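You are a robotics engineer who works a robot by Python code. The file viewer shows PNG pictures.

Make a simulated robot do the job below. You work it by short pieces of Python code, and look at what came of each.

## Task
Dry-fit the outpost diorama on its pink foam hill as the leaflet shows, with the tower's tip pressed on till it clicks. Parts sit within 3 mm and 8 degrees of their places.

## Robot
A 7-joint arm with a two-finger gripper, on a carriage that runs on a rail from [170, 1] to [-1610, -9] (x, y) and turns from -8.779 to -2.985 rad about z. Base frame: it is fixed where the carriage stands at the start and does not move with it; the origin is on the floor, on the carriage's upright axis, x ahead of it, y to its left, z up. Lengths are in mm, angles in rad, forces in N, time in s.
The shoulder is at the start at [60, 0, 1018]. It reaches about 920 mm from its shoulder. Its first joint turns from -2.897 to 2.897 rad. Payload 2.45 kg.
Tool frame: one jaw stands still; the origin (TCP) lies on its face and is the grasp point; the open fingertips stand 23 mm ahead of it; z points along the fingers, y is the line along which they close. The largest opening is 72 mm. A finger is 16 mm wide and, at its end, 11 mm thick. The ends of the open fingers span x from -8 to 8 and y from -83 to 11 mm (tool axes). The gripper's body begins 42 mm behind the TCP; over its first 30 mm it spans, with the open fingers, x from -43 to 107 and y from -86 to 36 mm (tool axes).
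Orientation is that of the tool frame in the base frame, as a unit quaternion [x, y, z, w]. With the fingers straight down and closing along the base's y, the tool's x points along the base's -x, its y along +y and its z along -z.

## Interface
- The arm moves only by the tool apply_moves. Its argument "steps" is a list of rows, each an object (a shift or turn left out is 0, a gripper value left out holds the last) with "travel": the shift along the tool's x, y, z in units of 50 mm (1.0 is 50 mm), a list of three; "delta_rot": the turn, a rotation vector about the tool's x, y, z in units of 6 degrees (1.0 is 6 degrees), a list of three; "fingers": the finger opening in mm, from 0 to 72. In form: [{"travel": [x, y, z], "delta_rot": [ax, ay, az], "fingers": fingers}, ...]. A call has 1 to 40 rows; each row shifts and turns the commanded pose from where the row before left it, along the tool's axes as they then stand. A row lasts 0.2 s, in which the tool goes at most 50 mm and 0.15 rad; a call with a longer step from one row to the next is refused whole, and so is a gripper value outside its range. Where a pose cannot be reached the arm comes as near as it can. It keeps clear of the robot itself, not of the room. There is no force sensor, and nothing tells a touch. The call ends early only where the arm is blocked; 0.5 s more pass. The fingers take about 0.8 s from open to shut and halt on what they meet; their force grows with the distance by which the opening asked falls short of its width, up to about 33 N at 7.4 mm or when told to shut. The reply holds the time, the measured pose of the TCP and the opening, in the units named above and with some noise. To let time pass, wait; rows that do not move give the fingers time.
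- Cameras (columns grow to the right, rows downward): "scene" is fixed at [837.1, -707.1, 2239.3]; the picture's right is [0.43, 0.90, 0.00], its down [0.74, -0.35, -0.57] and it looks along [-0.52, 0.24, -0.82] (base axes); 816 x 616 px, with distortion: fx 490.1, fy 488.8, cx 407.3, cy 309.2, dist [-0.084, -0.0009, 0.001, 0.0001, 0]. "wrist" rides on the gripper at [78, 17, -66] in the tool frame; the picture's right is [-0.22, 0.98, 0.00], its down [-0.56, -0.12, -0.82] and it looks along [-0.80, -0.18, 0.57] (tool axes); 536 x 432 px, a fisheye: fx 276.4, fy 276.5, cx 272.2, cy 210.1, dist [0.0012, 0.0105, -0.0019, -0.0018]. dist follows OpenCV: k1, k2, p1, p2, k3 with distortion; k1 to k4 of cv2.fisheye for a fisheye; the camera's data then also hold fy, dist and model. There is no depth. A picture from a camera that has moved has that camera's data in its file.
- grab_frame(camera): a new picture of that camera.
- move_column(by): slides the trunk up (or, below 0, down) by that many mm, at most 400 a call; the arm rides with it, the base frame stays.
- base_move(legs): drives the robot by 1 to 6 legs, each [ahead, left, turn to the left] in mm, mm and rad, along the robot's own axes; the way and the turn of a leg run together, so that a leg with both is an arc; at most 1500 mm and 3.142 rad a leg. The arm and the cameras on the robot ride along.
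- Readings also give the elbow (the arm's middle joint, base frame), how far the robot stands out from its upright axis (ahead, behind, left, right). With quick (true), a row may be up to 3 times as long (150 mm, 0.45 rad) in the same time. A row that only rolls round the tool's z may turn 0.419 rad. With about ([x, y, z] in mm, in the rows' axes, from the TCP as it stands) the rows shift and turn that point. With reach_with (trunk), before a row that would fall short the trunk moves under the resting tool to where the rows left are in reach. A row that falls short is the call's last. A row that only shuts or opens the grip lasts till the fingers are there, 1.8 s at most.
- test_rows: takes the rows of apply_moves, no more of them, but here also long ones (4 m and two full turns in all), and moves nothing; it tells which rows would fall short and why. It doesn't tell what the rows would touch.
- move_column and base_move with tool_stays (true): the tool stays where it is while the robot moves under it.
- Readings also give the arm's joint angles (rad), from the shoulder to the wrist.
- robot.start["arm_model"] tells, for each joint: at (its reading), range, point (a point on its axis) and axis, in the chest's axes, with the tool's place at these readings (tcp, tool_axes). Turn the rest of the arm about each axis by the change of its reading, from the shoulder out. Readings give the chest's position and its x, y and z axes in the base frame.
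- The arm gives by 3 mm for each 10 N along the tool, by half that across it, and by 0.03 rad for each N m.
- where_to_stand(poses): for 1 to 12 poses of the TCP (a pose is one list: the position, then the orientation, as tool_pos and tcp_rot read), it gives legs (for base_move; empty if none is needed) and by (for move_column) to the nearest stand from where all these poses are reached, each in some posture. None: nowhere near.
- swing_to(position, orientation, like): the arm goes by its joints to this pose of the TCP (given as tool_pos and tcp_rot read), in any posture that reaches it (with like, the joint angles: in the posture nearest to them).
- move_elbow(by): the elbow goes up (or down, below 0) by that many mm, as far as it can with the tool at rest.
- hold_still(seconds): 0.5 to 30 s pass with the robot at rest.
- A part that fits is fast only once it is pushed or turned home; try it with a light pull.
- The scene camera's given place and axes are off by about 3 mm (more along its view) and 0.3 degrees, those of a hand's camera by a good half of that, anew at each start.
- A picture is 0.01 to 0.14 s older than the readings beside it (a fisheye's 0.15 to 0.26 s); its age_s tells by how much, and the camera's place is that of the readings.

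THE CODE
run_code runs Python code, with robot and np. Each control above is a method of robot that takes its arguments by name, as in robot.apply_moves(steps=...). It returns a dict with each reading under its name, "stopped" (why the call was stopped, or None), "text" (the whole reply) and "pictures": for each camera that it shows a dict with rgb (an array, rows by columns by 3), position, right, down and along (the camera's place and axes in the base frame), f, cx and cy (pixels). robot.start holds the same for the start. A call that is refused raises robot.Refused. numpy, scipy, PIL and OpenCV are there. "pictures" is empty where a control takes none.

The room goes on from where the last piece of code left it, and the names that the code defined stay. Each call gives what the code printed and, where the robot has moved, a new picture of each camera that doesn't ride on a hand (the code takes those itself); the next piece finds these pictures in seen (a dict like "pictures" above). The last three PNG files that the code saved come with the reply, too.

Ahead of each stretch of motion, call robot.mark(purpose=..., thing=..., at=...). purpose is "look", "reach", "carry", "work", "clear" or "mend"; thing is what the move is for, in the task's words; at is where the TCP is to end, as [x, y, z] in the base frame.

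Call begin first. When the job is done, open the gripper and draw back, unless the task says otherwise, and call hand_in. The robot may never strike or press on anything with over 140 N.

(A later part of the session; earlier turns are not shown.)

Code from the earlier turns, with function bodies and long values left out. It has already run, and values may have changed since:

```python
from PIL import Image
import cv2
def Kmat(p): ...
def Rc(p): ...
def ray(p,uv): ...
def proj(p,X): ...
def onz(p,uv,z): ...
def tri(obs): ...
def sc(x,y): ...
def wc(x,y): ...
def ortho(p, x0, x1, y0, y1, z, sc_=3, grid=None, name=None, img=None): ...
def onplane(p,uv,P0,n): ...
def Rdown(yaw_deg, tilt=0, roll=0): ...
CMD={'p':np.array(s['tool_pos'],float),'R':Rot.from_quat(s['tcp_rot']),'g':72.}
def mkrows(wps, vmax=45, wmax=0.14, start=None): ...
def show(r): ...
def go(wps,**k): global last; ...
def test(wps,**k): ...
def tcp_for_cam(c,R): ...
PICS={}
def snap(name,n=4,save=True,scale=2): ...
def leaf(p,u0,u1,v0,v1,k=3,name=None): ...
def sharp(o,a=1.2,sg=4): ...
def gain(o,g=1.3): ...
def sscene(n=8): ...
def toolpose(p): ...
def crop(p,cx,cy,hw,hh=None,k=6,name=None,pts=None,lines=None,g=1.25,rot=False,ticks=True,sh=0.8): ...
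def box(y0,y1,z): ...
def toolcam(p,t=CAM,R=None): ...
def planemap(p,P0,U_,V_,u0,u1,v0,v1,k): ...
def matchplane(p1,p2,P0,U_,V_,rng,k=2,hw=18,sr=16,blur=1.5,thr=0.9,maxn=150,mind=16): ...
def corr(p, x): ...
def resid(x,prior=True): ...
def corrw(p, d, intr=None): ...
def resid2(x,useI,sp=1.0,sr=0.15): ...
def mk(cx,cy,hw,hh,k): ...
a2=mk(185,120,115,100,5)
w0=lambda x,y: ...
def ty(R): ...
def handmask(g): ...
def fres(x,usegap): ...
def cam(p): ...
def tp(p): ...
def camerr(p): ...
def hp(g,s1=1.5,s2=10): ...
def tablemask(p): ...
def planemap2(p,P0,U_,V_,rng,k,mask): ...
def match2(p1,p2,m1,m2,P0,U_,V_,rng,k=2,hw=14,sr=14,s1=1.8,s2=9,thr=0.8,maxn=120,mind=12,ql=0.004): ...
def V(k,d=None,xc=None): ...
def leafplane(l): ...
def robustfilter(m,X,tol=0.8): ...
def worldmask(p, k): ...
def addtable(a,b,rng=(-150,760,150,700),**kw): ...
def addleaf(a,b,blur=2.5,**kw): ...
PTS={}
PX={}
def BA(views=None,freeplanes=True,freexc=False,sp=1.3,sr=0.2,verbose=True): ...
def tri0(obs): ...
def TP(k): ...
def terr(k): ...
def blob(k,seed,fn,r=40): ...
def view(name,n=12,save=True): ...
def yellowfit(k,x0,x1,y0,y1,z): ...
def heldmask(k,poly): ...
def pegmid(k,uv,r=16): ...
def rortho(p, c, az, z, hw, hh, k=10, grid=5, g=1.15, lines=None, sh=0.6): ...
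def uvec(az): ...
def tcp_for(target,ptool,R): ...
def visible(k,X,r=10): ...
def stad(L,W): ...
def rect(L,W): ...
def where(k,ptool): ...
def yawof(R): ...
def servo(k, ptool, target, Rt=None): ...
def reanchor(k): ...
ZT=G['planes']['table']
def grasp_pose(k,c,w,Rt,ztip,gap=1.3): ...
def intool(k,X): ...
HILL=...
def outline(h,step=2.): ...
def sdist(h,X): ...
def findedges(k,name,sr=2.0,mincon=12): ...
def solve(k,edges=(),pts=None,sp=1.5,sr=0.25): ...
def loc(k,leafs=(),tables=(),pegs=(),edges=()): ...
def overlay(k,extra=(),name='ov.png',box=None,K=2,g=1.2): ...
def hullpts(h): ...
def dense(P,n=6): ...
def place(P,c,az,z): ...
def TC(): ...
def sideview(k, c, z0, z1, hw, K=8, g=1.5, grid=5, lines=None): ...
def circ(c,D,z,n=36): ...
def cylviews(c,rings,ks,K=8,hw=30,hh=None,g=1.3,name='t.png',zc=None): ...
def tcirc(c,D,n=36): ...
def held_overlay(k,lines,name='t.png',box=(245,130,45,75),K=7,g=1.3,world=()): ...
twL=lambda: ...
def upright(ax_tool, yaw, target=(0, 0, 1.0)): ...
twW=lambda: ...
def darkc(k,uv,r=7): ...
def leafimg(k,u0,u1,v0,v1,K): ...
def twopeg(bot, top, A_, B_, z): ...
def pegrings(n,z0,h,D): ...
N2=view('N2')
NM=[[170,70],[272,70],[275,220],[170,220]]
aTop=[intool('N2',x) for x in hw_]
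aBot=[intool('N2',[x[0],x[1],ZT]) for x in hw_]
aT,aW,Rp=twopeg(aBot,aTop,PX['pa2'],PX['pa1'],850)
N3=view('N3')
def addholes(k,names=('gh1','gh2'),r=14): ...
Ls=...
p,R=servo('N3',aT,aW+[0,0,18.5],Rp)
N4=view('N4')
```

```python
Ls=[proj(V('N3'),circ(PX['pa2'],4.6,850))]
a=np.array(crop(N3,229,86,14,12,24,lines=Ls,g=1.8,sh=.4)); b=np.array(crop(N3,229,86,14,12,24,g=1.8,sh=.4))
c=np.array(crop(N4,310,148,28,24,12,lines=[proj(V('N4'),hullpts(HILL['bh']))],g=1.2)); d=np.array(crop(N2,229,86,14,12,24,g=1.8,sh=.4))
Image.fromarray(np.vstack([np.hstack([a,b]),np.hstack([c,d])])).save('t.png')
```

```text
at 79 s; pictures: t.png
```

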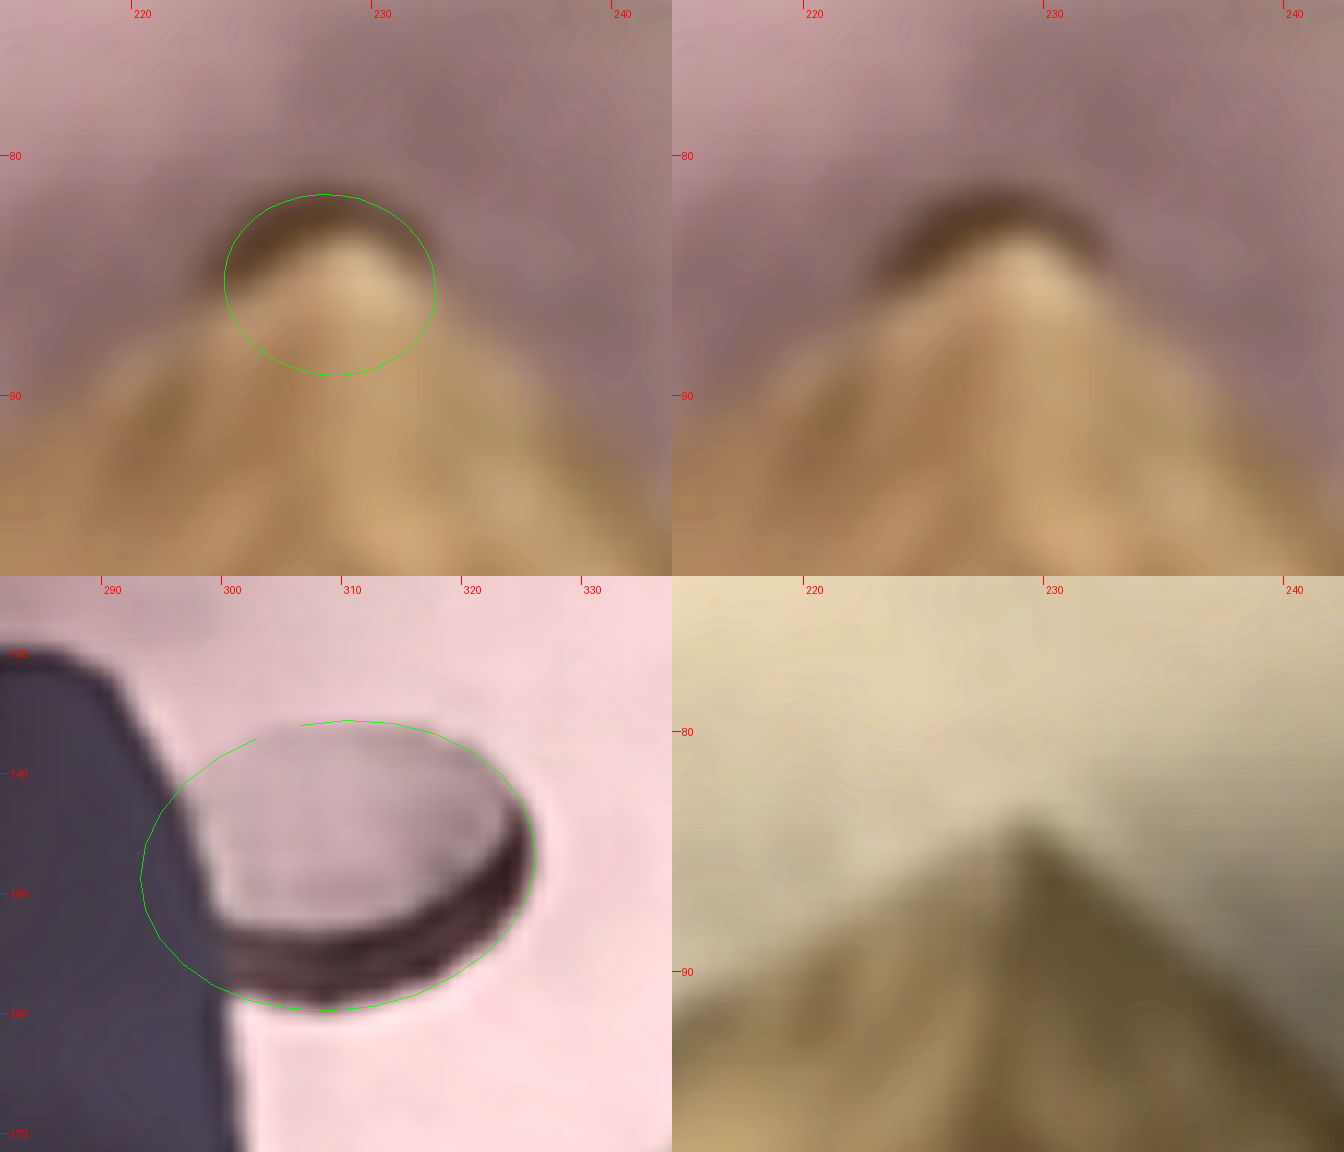

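```python
p,R=servo('N4',aT,aW+[0,0,10],Rp)
go([(p+[0,0,6.5],None),(p,None)],vmax=3.3)
N5=view('N5'); heldmask('N5',NM); loc('N5',('T7','N4'),('N4',),(),('bh','rect'))
print([where('N5',b)-PX[n]*[1,1,0] for b,n in zip(aBot,('pa2','pa1'))])
def shift(k1,k2,box):
    x0,y0,x1,y1=box; g=lambda k:hp(PICS[k]['rgb'].astype(np.float32).mean(2),0.8,4).astype(np.float32)
    t=g(k1)[y0:y1,x0:x1]; w=g(k2)[y0-6:y1+6,x0-6:x1+6]; cc=cv2.resize(cv2.matchTemplate(w,t,cv2.TM_CCOEFF_NORMED),None,fx=10,fy=10,interpolation=cv2.INTER_CUBIC)
    _,mx,_,(i,j)=cv2.minMaxLoc(cc); return np.round([(i+.5)/10-.5-6,(j+.5)/10-.5-6,mx],2)
print(shift('N4','N5',(203,133,231,159)),shift('N4','N5',(232,179,256,199)))
```

```text
t 80.2 pos [70.4, 469.9, 889.2] err [-0.994 -0.226 -2.02 ] rot err deg [-0.226  0.038  0.066] grip 30.6 stopped None 
  q [-1.169, 0.684, 0.518, 1.962, -0.733, 0.752, -1.014] elbow [152.7, 267.4, 1313.3]
leaf N5 T7 19 19 [1.191 1.55 ]
leaf N5 N4 24 24 [1.172 1.547]
table N4 N5 48 29 [-0.455 -0.277]
N5 [ 1.903 -0.566 -0.01   0.447  0.177  0.089] [0.069 0.096 0.085 0.024 0.028 0.017] [('leaf:T7', 38, 0.38), ('leaf:N4', 48, 0.11), ('table:N4', 58, 0.63), ('bh', 15, 1.33), ('rect', 112, 1.0)]
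true-cmd [ 0.218 -1.772 -0.456] [0.216 0.132 0.08 ]
[array([ -0.198,   0.086, 858.999]), array([ -0.061,   0.037, 859.084])]
[-0.25 -0.35  0.99] [0.15 0.25 0.96]
at 80 s; pictures: scene, N5.png
```

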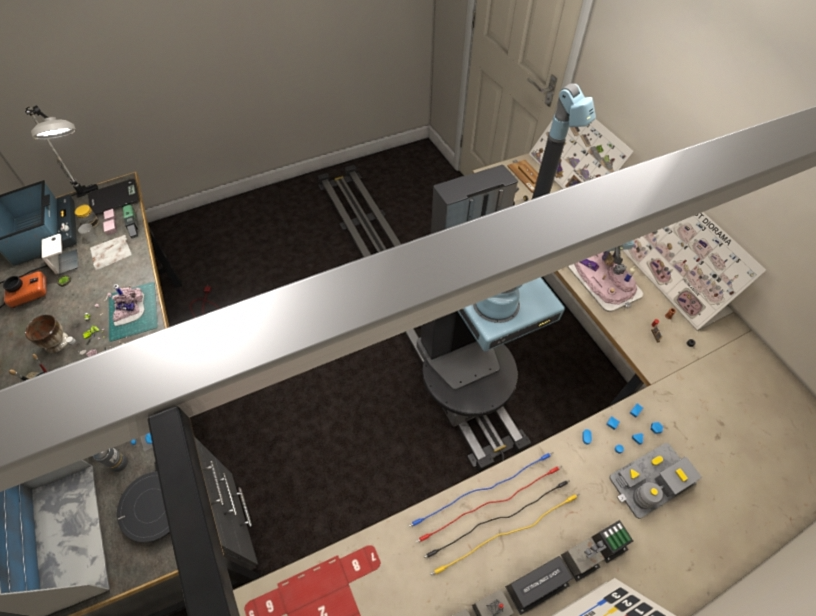

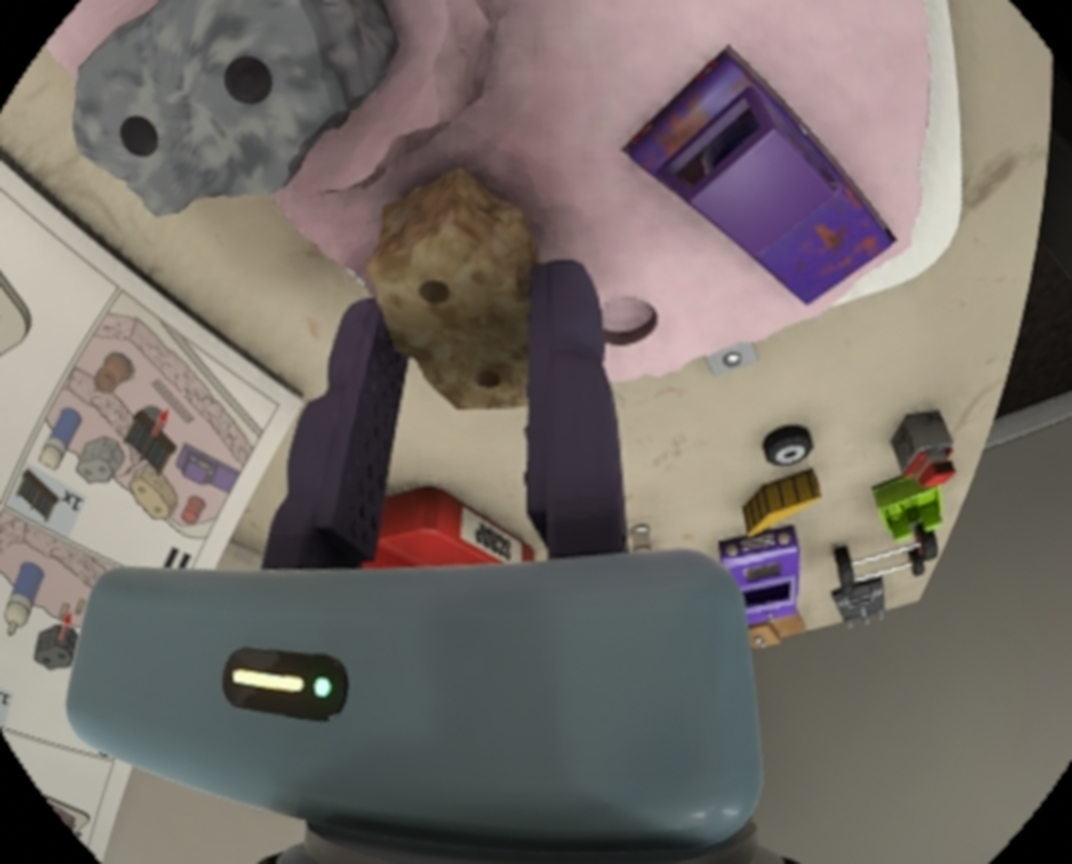

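```python
p,R=servo('N5',aT,aW+[0,0,-0.9],Rp)
go([(p,None)],vmax=4)
N6=view('N6',save=False); heldmask('N6',NM); loc('N6',('T7','N5'),('N5',),(),('bh','rect'))
print([where('N6',b)-PX[n]*[1,1,0] for b,n in zip(aBot,('pa2','pa1'))],shift('N4','N6',(203,133,231,159)))
bt,e=tri([(V('A'),a2(742,681)),(V('T1'),w0(377,110)),(V('T2'),w0(335,179)),(V('P2'),w0(858,93)),(V('K1'),w0(433,435)),(V('R2'),w0(100,390))]); print(bt,np.abs(e).max())
cylviews(bt,[(17,ZT),(17,bt[2])],['T2','P2','K2'],6,38,42,g=1.3)
```

```text
t 81.1 pos [70.4, 468.8, 880.7] err [-1.006 -1.229 -0.546] rot err deg [ 0.098 -0.125 -0.047] grip 30.6 stopped None 
  q [-1.178, 0.696, 0.504, 1.97, -0.744, 0.721, -0.991] elbow [149.3, 271.0, 1307.0]
leaf N6 T7 19 19 [1.262 3.162]
leaf N6 N5 21 21 [1.224 3.086]
table N5 N6 35 26 [1.291 0.109]
N6 [ 2.133 -0.835  1.299  0.561  0.223  0.066] [0.067 0.093 0.084 0.024 0.029 0.017] [('leaf:T7', 38, 0.47), ('leaf:N5', 42, 0.12), ('table:N5', 52, 0.79), ('bh', 15, 1.66), ('rect', 112, 1.01)]
true-cmd [ 0.193 -2.341  1.743] [0.493 0.076 0.091]
[array([ -0.182,  -0.423, 851.305]), array([ -0.046,  -0.478, 851.391])] [-0.25 -0.25  0.99]
[369.772 475.192 846.937] 1.52
at 81 s; pictures: scene, t.png
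```

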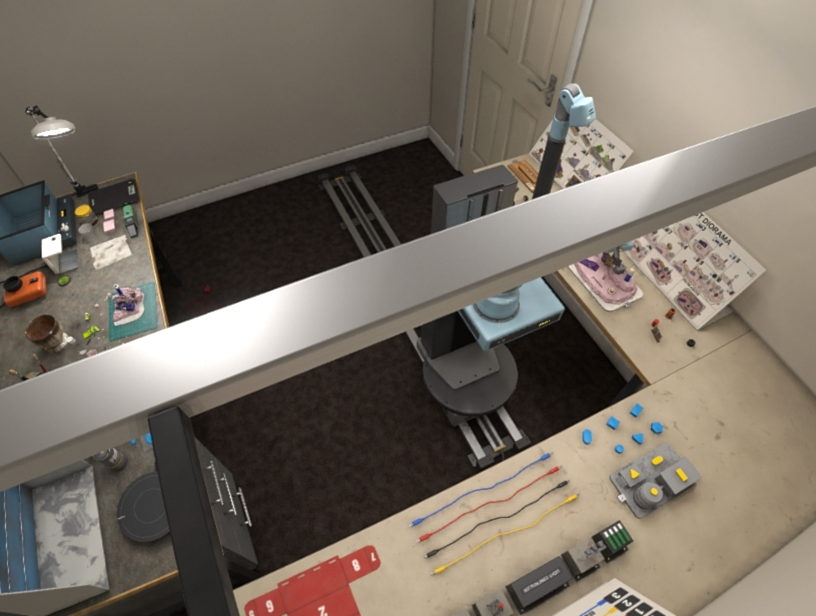

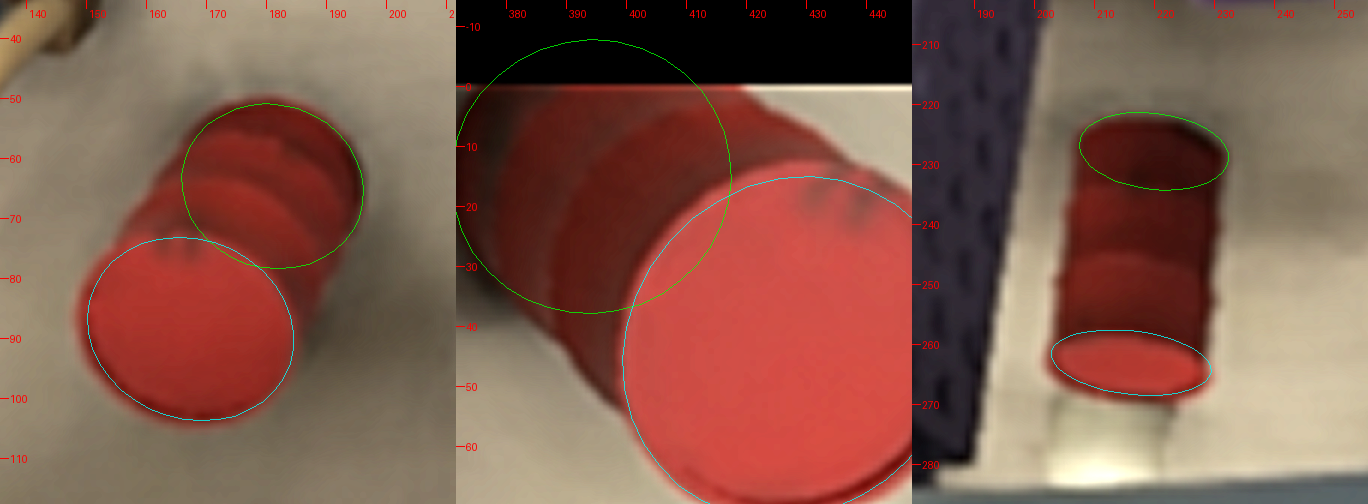

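```python
reanchor('N6'); p0=CMD['p'].copy(); yv=ty(CMD['R'])
robot.mark(purpose='clear',thing='tan rock',at=(p0+[0,0,55]).tolist())
go([(None,None,38),(p0+yv*2.5+[0,0,8],None),(p0+yv*4+[0,0,55],None,None,25)])
N7=view('N7',save=False); loc('N7',('T7','N3'),('N3',),(),('bh','rect')); reanchor('N7')
for n in('pa1','pa2'):
    uv=proj(V('N7'),np.r_[PX[n][:2],869.1])[0]; print(n,onz(V('N7'),darkc('N7',uv,8),869.1)-PX[n]*[1,1,0])
crop(N7,240,110,110,90,5,'c1.png')
brC=np.array([369.8,475.0,0]); Rg=Rdown(85); pre=brC+ty(Rg)*12+[0,0,890]
robot.mark(purpose='reach',thing='red barrel',at=(pre*[1,1,0]+[0,0,857]).tolist())
go([((110,425,955),Rdown(148),30),((230,415,955),Rdown(112),30),(pre+[-14,-8,25],Rg,30),(pre,Rg,30,15)])
D1=view('D1'); loc('D1',('B','C'),('T1','T2','P1','K1'),(),())
cylviews(brC,[(17.6,ZT),(17.6,847.3)],['D1','T2'],9,36,42,g=1.3)
```

```text
t 82.6 pos [67.3, 464.6, 936.9] err [-3.169  0.749 -1.092] rot err deg [-0.525 -0.298 -0.139] grip 37.7 stopped None 
  q [-1.126, 0.592, 0.581, 1.955, -0.695, 0.857, -1.093] elbow [149.4, 238.5, 1335.2]
leaf N7 T7 24 24 [1.123 0.665]
leaf N7 N3 31 31 [1.091 0.672]
table N3 N7 49 27 [-3.246 -0.556]
N7 [ 1.806 -0.847 -1.319  0.543  0.022  0.179] [0.101 0.118 0.109 0.03  0.034 0.017] [('leaf:T7', 48, 0.35), ('leaf:N3', 62, 0.09), ('table:N3', 54, 0.42), ('bh', 24, 0.66), ('rect', 105, 0.65)]
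true-cmd [-1.427 -0.991 -0.953] [ 0.058 -0.145 -0.011]
pa1 [[  0.264  -0.596 869.1  ]]
pa2 [[  0.187  -0.577 869.1  ]]
t 85.6 pos [358.0, 477.9, 888.5] err [ 0.154  1.854 -1.5  ] rot err deg [-0.641  0.19   0.134] grip 29.7 stopped None 
  q [-0.871, 0.796, 0.225, 1.597, -0.473, 0.918, -0.532] elbow [254.9, 248.2, 1275.3]
leaf D1 B 39 39 [ 0.969 -0.008]
leaf D1 C 63 63 [ 0.848 -0.137]
table T1 D1 26 23 [-1.068  1.053]
table T2 D1 18 16 [-0.789  1.315]
table P1 D1 30 18 [-0.826  1.349]
table K1 D1 27 19 [-0.934  1.588]
D1 [ 0.784 -1.173  0.218 -0.042  0.021 -0.104] [0.076 0.05  0.07  0.021 0.014 0.013] [('leaf:B', 78, 0.46), ('leaf:C', 126, 0.14), ('table:T1', 46, 0.86), ('table:T2', 32, 1.11), ('table:P1', 36, 0.85), ('table:K1', 38, 0.56)]
true-cmd [ 0.164  0.589 -0.616] [-0.715  0.214  0.042]
at 86 s; pictures: scene, c1.png, D1.png, t.png
```

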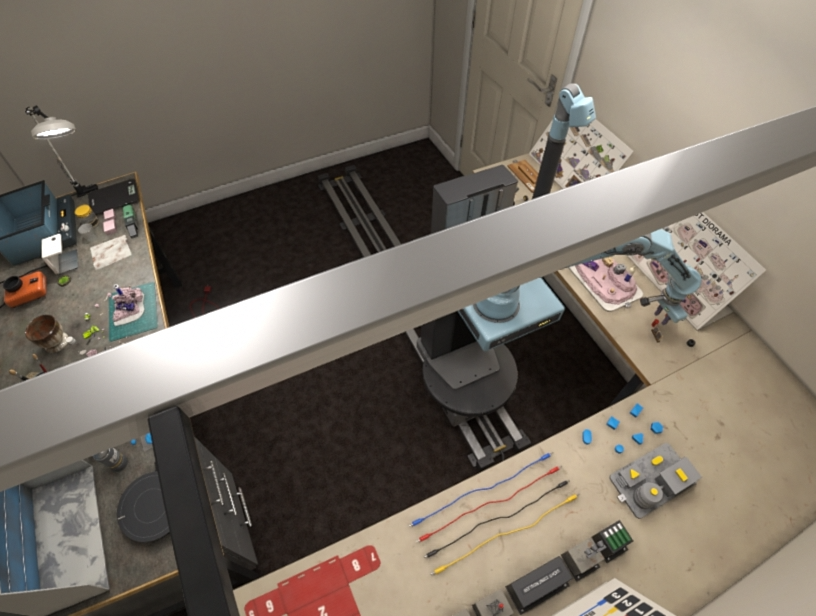

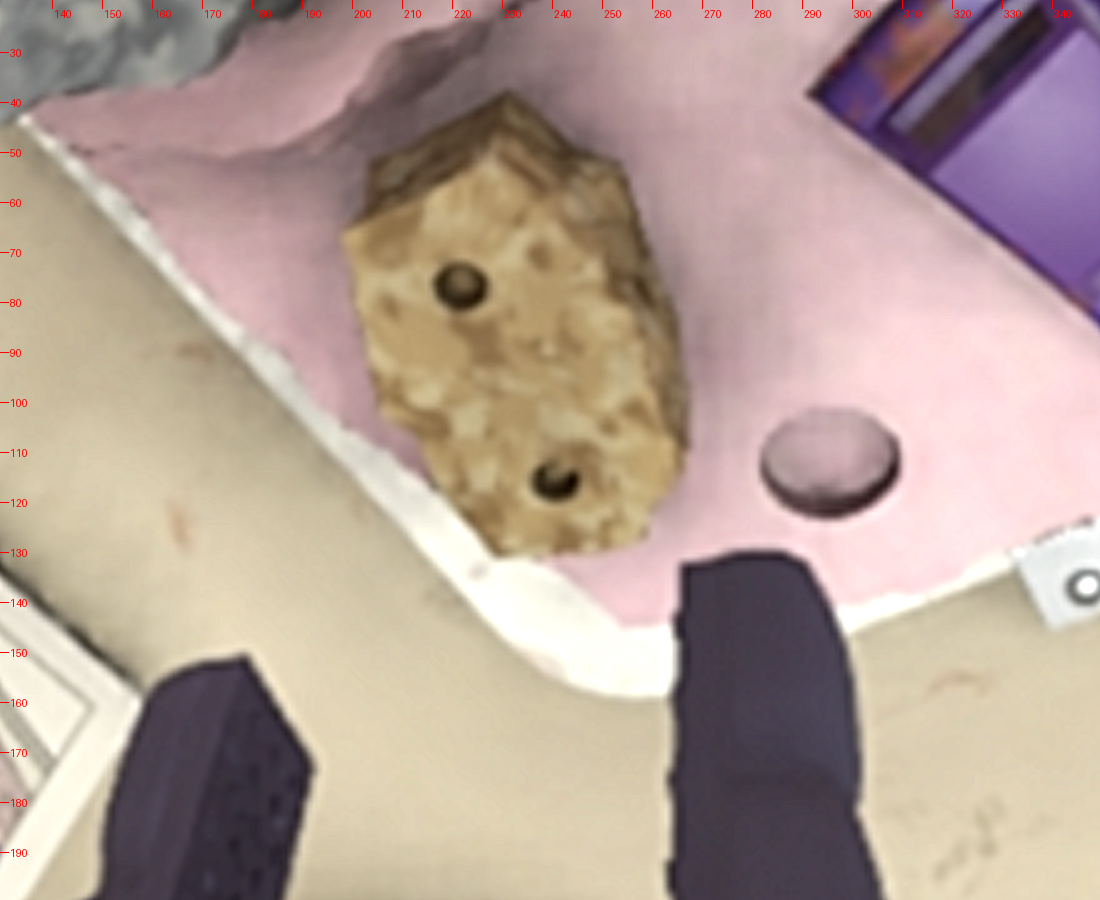

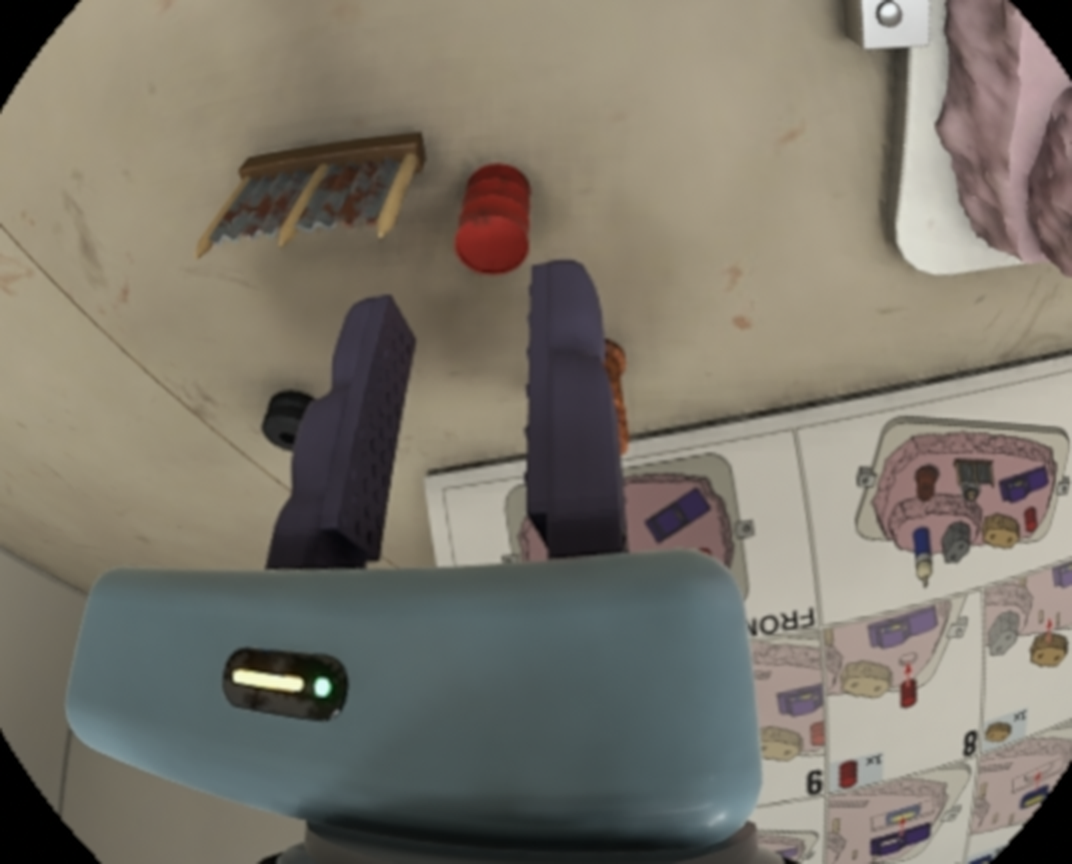

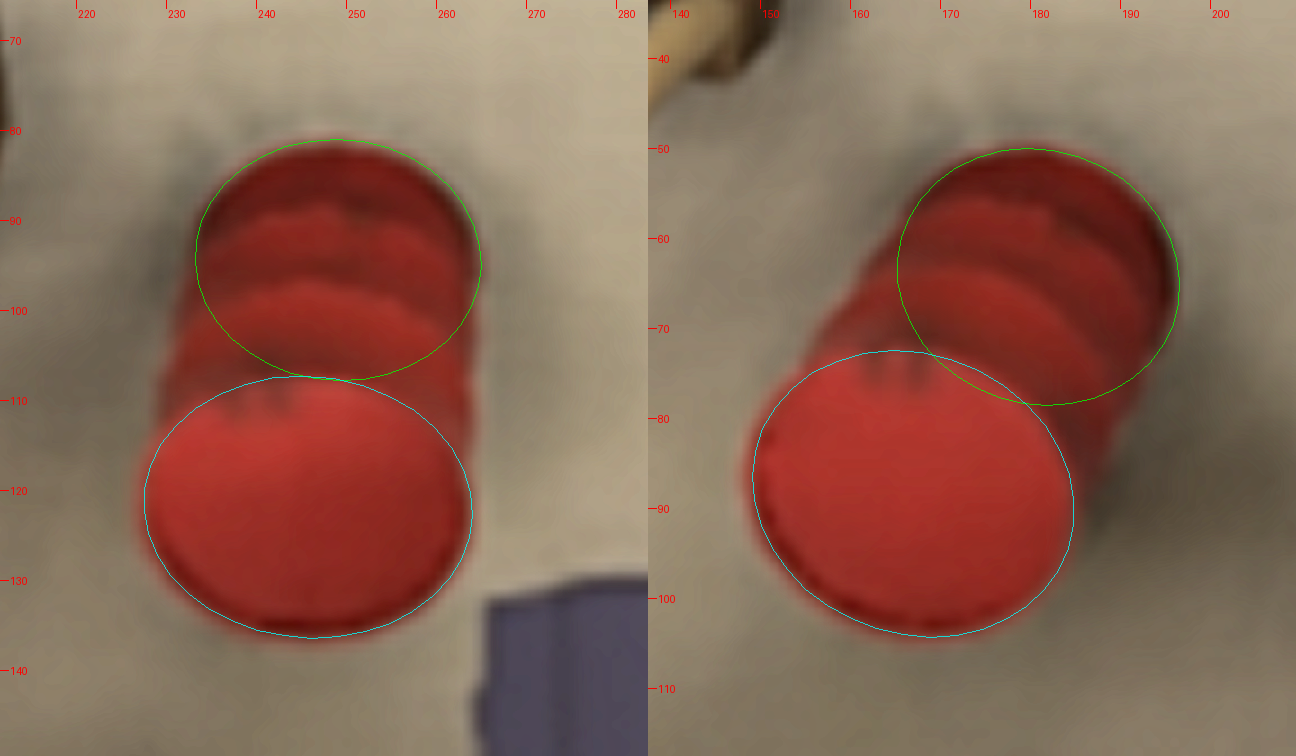

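```python
p,R=grasp_pose('D1',brC+[.1,.1,0],17.6,Rdown(85),ZT+11,gap=1.2)
go([(p+[0,0,19],R,27,18),(p,R,None,10),(None,None,13.5)])
D2=view('D2'); DM=[[208,100],[270,100],[275,210],[200,210]]; heldmask('D2',DM); loc('D2',('B','D1'),('D1',),(),())
cylviews(brC,[(17.6,ZT),(17.6,847.3)],['D2'],10,40,48,g=1.3)
```

```text
t 87.4 pos [358.5, 476.9, 856.3] err [-0.427  1.443 -0.557] rot err deg [-0.554  0.206  0.261] grip 16.8 stopped None 
  q [-0.874, 0.843, 0.215, 1.62, -0.464, 0.817, -0.489] elbow [262.2, 258.6, 1260.3]
leaf D2 B 26 26 [-0.039 -0.757]
leaf D2 D1 54 54 [-0.079 -0.835]
table D1 D2 54 42 [-0.571  0.84 ]
D2 [ 0.226 -0.776 -0.467  0.001 -0.128  0.038] [0.089 0.051 0.106 0.031 0.021 0.018] [('leaf:B', 52, 0.53), ('leaf:D1', 108, 0.09), ('table:D1', 84, 0.44)]
true-cmd [-0.538  1.005 -1.361] [-0.592 -0.019  0.219]
at 87 s; pictures: scene, D2.png, t.png
```

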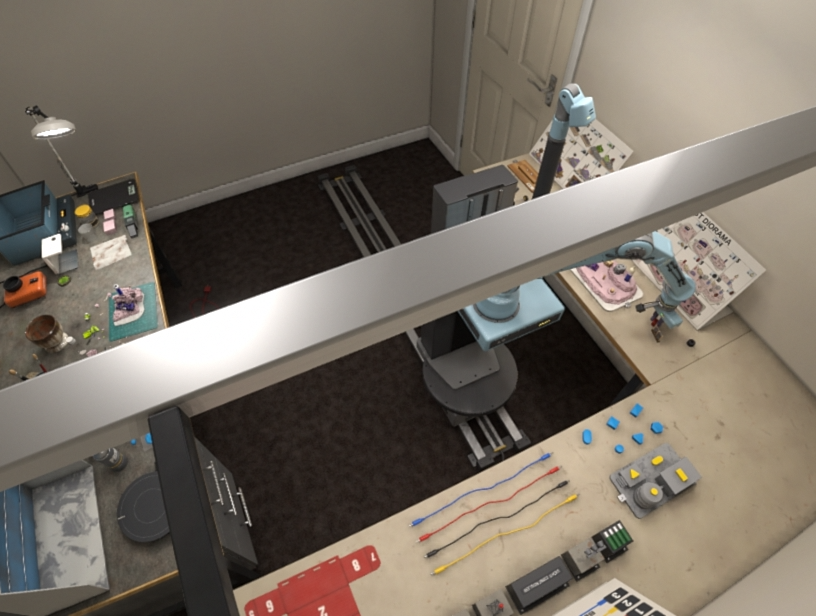

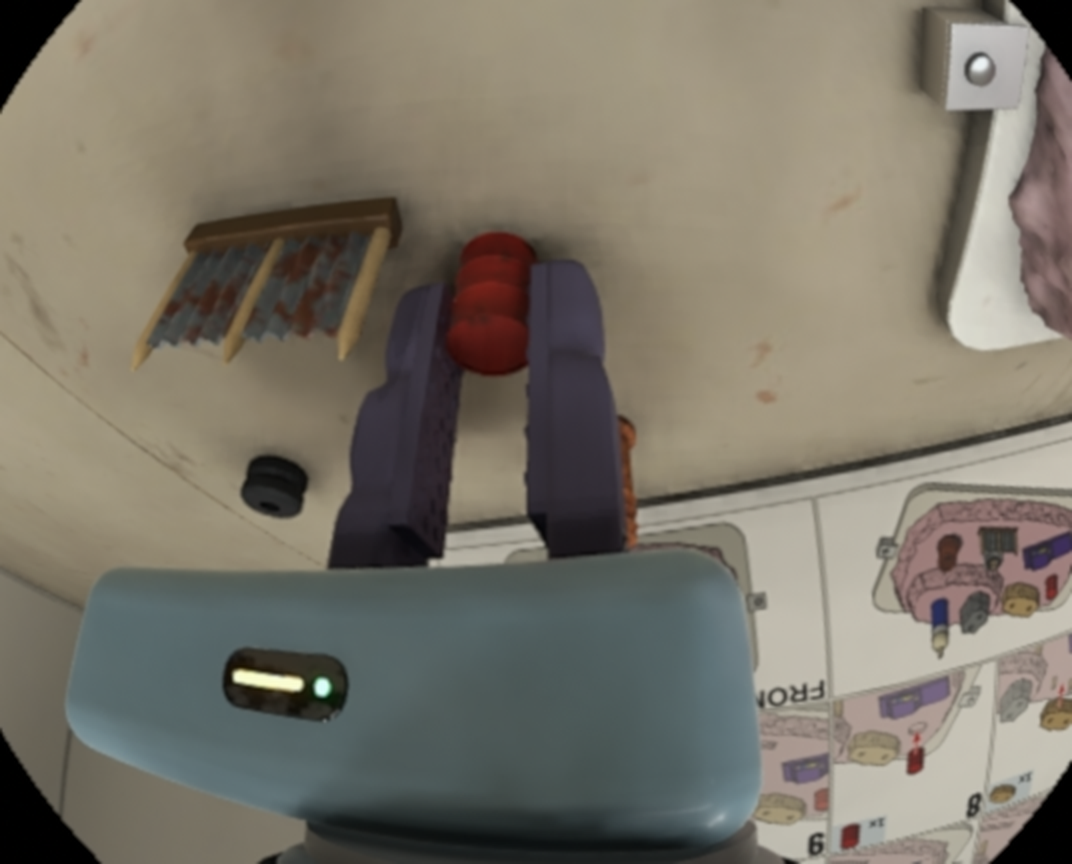

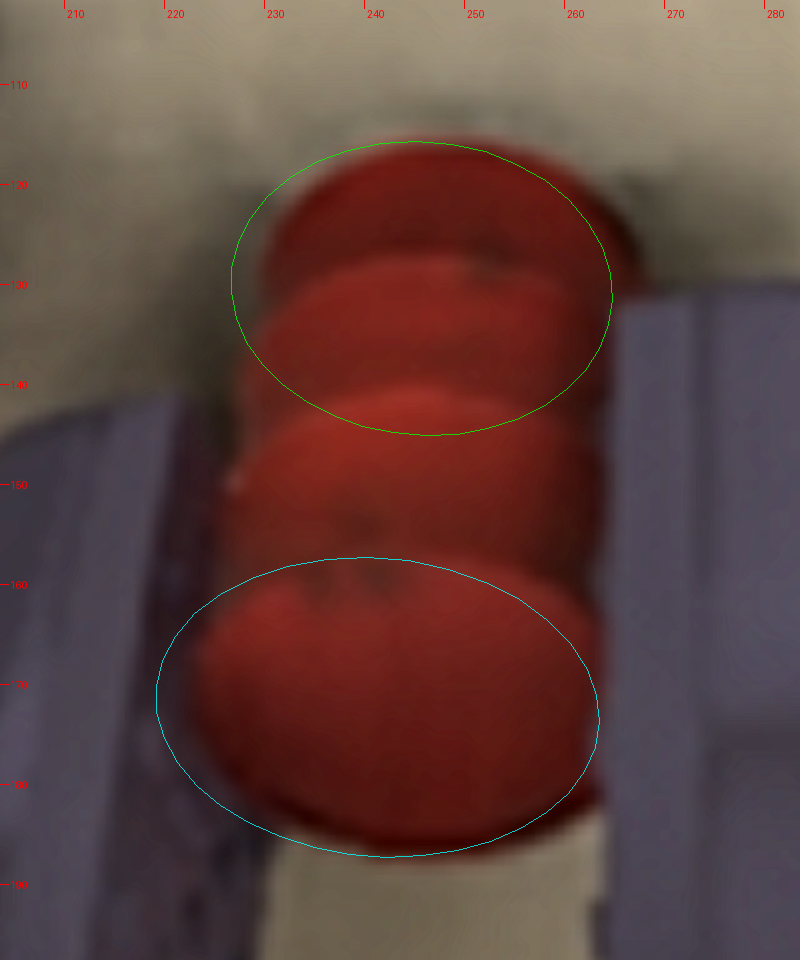

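```python
brB=intool('D2',brC+[0,0,ZT])+[0,1.55,0]; brU=intool('D2',brC+[0,0,847.3])+[0,1.6,0]; print(brB,brU)
bhC=np.r_[HILL['bh']['c'],0]; Rp=upright(brU-brB,47); tgt=tcp_for(bhC+[0,0,845],brB,Rp); print(tgt)
reanchor('D2')
wp=[(CMD['p']+[-2,2,45],None,None,22),((315,455,935),Rdown(80),None,40),((200,420,940),Rdown(68)),((90,435,935),Rdown(55)),(tgt+[3,-2,34],Rp,None,35),(tgt+[0,0,19],Rp,None,12)]
test(wp)
robot.mark(purpose='carry',thing='red barrel',at=tgt.tolist())
go(wp)
D3=view('D3'); heldmask('D3',DM); loc('D3',('B','H2','H6'),('H6','N7'),('pT',),('rect','slot'))
print(where('D3',brB)-bhC)
brL=lambda:[tcirc(brB,17.3),tcirc(brU,17.4)]
held_overlay('D3',brL(),world=[hullpts(HILL['bh'])],box=(248,140,40,52),K=10);
```

```text
[ 0.585 -9.81  34.597] [ 0.519 -9.862  8.239]
[ 28.885 469.524 879.579]
15 every row is in reach
t 90.8 pos [27.4, 473.3, 899.5] err [-1.485  3.776  0.921] rot err deg [-0.133  0.134  0.029] grip 16.8 stopped None 
  q [-1.592, 0.609, 0.063, 1.95, -0.244, 0.684, 0.702] elbow [51.4, 261.6, 1330.0]
leaf D3 B 31 31 [0.301 2.341]
leaf D3 H2 16 16 [0.536 2.665]
leaf D3 H6 17 17 [0.627 2.683]
table H6 D3 15 11 [-3.299 -2.334]
table N7 D3 5 0 
D3 [ 0.955  1.518  1.422  0.099 -0.103  0.08 ] [0.067 0.089 0.1   0.019 0.026 0.018] [('leaf:B', 62, 0.24), ('leaf:H2', 32, 0.27), ('leaf:H6', 34, 0.36), ('table:H6', 22, 0.7), ('pts', 2, 2.67), ('rect', 68, 0.68), ('slot', 60, 0.43)]
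true-cmd [1.673 3.611 2.688] [-0.16  -0.042  0.103]
[  1.711   3.527 866.713]
at 91 s; pictures: scene, D3.png, t.png
```

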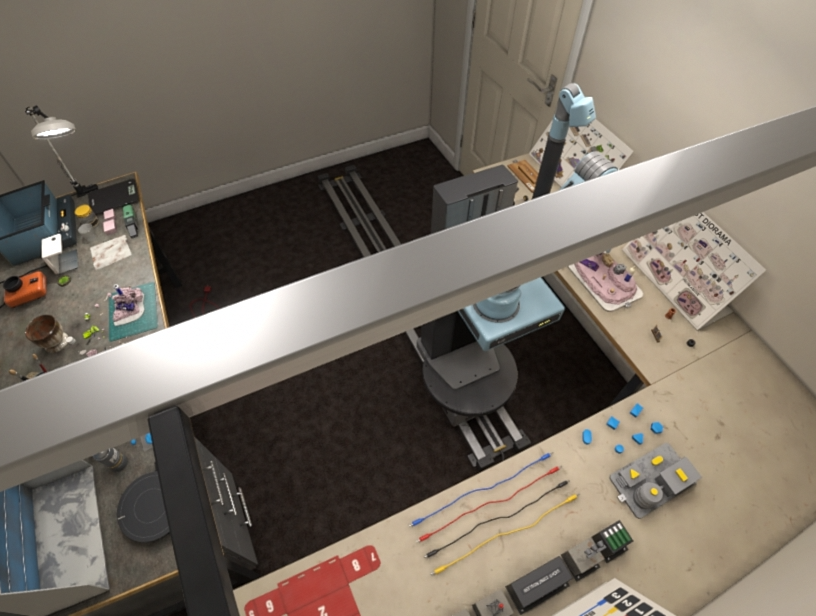

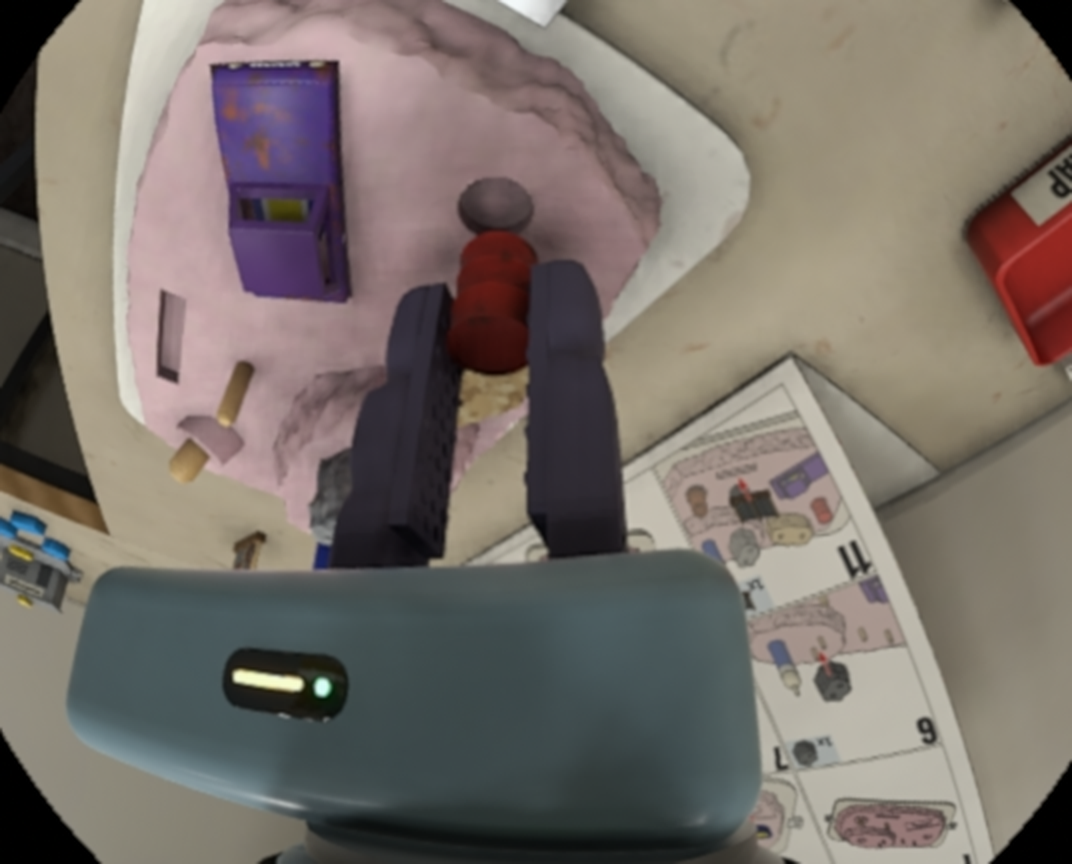

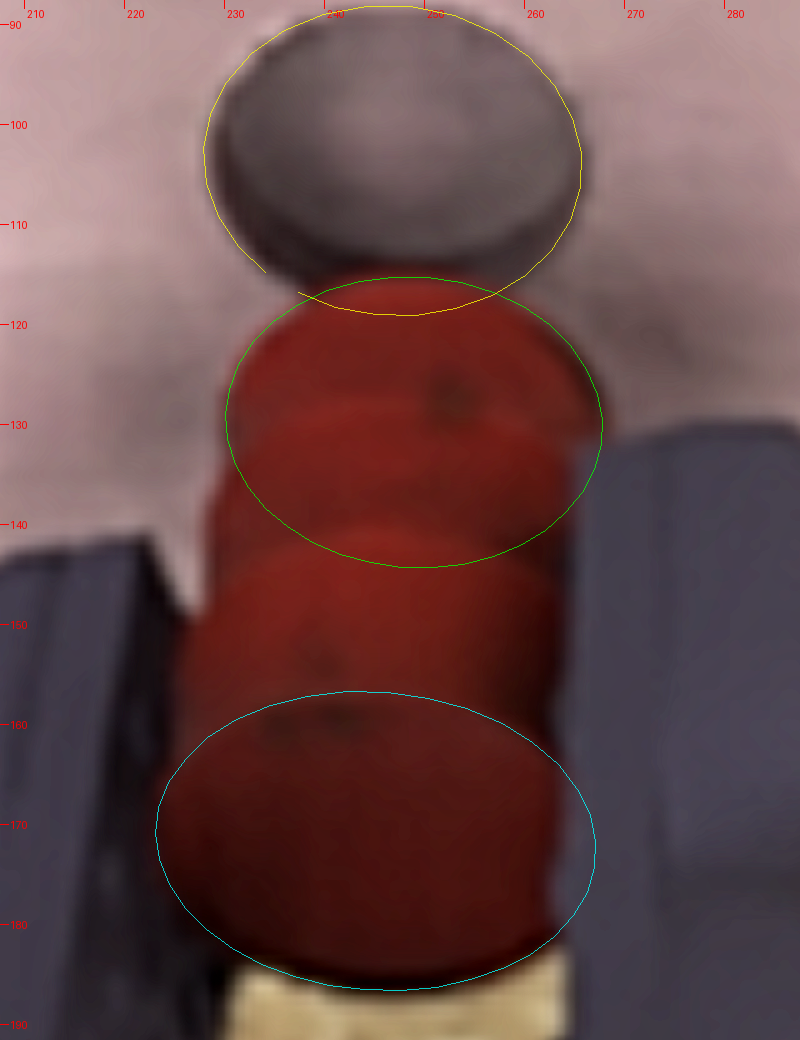

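```python
bhT=bhC+ty(Rp)*0.3
p,R=servo('D3',brB,bhT+[0,0,852.5],Rp)
go([(p+[0,0,4],R),(p,R)],vmax=7)
D4=view('D4'); heldmask('D4',DM); loc('D4',('B','D3'),('D3',),('pT',),('rect','slot'))
print(where('D4',brB)-bhT)
held_overlay('D4',brL(),world=[hullpts(HILL['bh'])],box=(248,140,40,42),K=10,g=1.6);
```

```text
t 91.8 pos [26.3, 469.2, 884.5] err [-0.692  3.082  0.11 ] rot err deg [-0.398  0.048 -0.379] grip 16.8 stopped None 
  q [-1.599, 0.634, 0.058, 1.969, -0.232, 0.632, 0.73] elbow [51.0, 271.1, 1323.0]
leaf D4 B 20 20 [-1.444  0.3  ]
leaf D4 D3 29 29 [-1.233  0.465]
table D3 D4 44 22 [ 0.366 -1.312]
D4 [-0.589  1.153  0.38  -0.065 -0.077  0.056] [0.069 0.065 0.076 0.014 0.026 0.016] [('leaf:B', 40, 0.25), ('leaf:D3', 58, 0.12), ('table:D3', 44, 0.96), ('pts', 2, 2.86), ('rect', 48, 0.95), ('slot', 60, 0.43)]
true-cmd [ 0.89   3.531 -0.148] [-0.314 -0.088 -0.254]
[ -0.8    -0.216 849.689]
at 92 s; pictures: scene, D4.png, t.png
```

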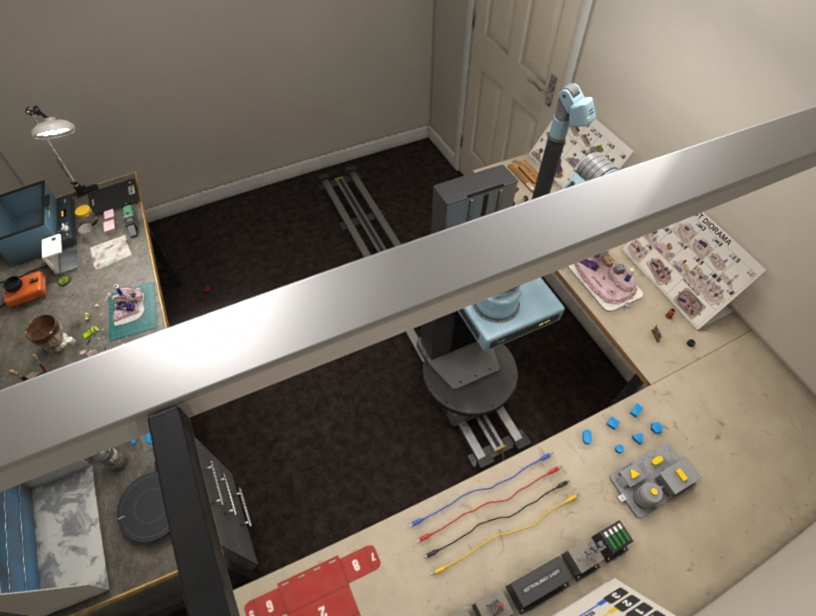

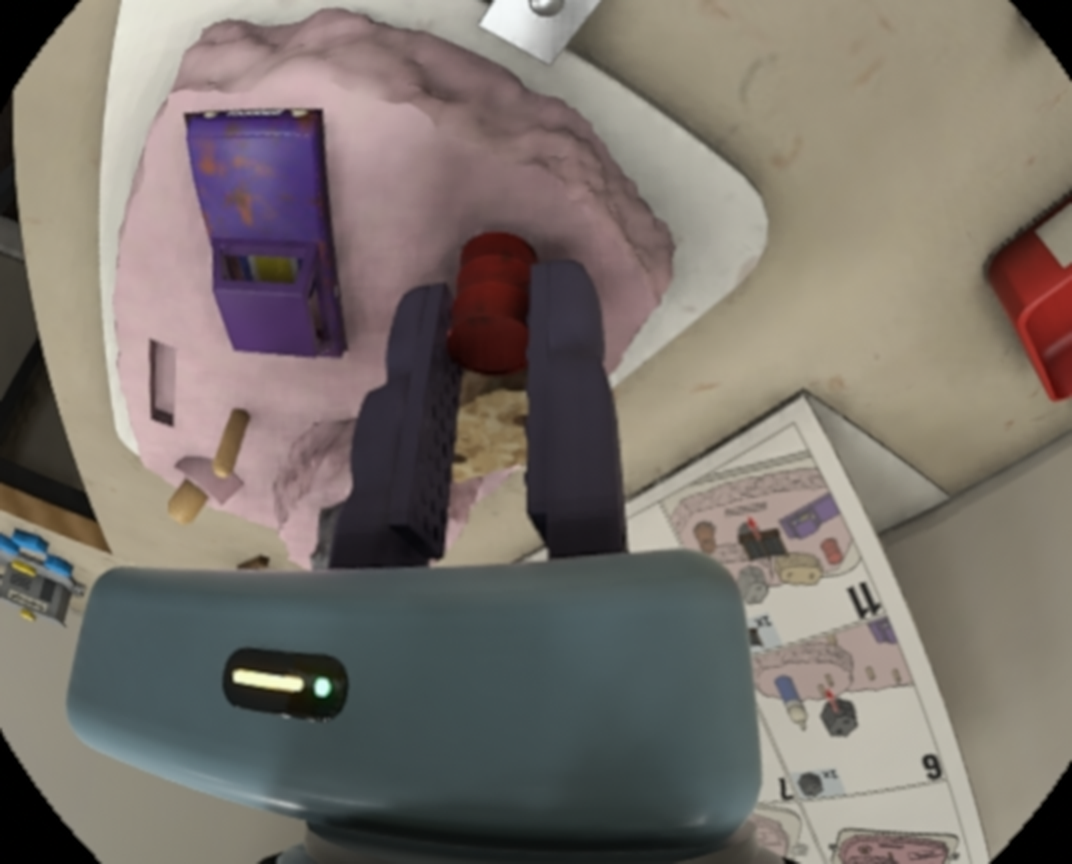

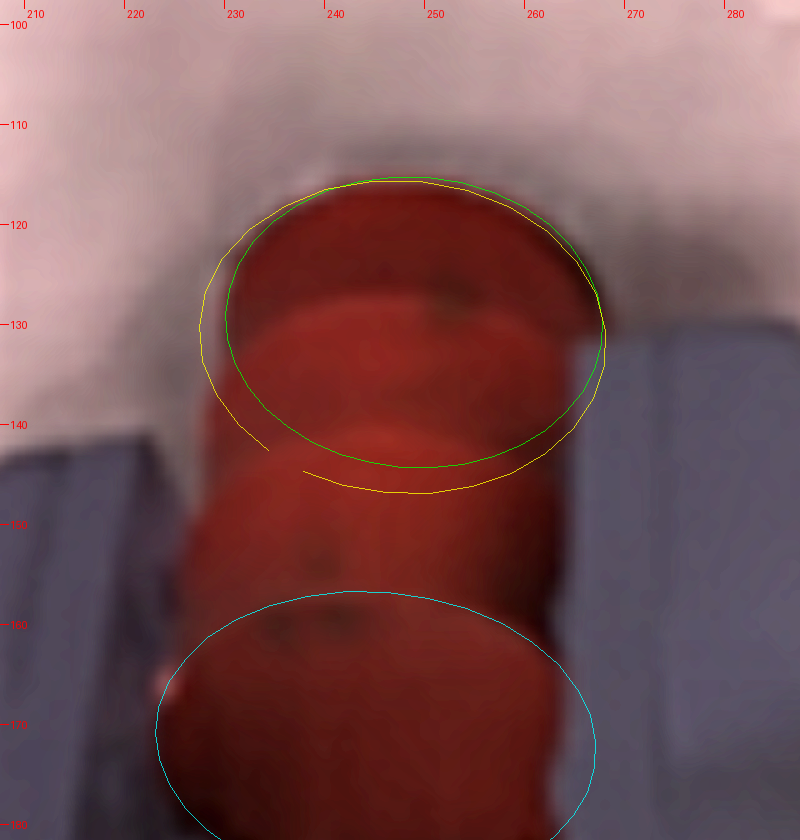

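```python
p,R=servo('D4',brB,bhT+[.05,.1,844.4])
go([(p+[0,0,5.3],None),(p,None)],vmax=2.8)
D5=view('D5'); heldmask('D5',DM); loc('D5',('B','D4'),('D4',),('pT',),('rect','slot'))
print(where('D5',brB)-bhT, shift('D4','D5',(228,150,260,182)))
held_overlay('D5',brL(),world=[hullpts(HILL['bh'])],box=(248,145,40,47),K=9,g=1.6);
ty_,e=tri([(V('P1'),darkc('P1',w0(279,272),10)),(V('P2'),darkc('P2',w0(231,377),10)),(V('N1'),darkc('N1',w0(718,287),10)),(V('N2'),darkc('N2',w0(748,384),10))]); print(ty_,np.abs(e).max())
cylviews(ty_,[(24,ZT),(24,ty_[2]),(8,ty_[2])],['P2','N1','N2'],6,38,38,g=2.2,name='t2.png')
```

```text
t 92.6 pos [27.5, 469.0, 878.9] err [-0.342  2.567 -0.201] rot err deg [-0.247 -0.012 -0.379] grip 16.8 stopped None 
  q [-1.599, 0.641, 0.056, 1.972, -0.23, 0.616, 0.735] elbow [48.7, 273.3, 1319.6]
leaf D5 B 19 19 [0.04  2.083]
leaf D5 D4 29 29 [0.245 2.159]
table D4 D5 55 41 [-1.265 -2.577]
D5 [ 0.821  1.463  1.334  0.032 -0.171  0.096] [0.064 0.053 0.059 0.012 0.021 0.015] [('leaf:B', 38, 0.28), ('leaf:D4', 58, 0.08), ('table:D4', 82, 0.59), ('pts', 2, 2.61), ('rect', 45, 0.76), ('slot', 60, 0.41)]
true-cmd [0.925 3.608 1.39 ] [-0.19  -0.176 -0.219]
[  0.142   0.256 845.933] [-0.25 -0.15  0.98]
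[488.877 539.9   837.599] 0.25
at 93 s; pictures: scene, D5.png, t.png, t2.png
```

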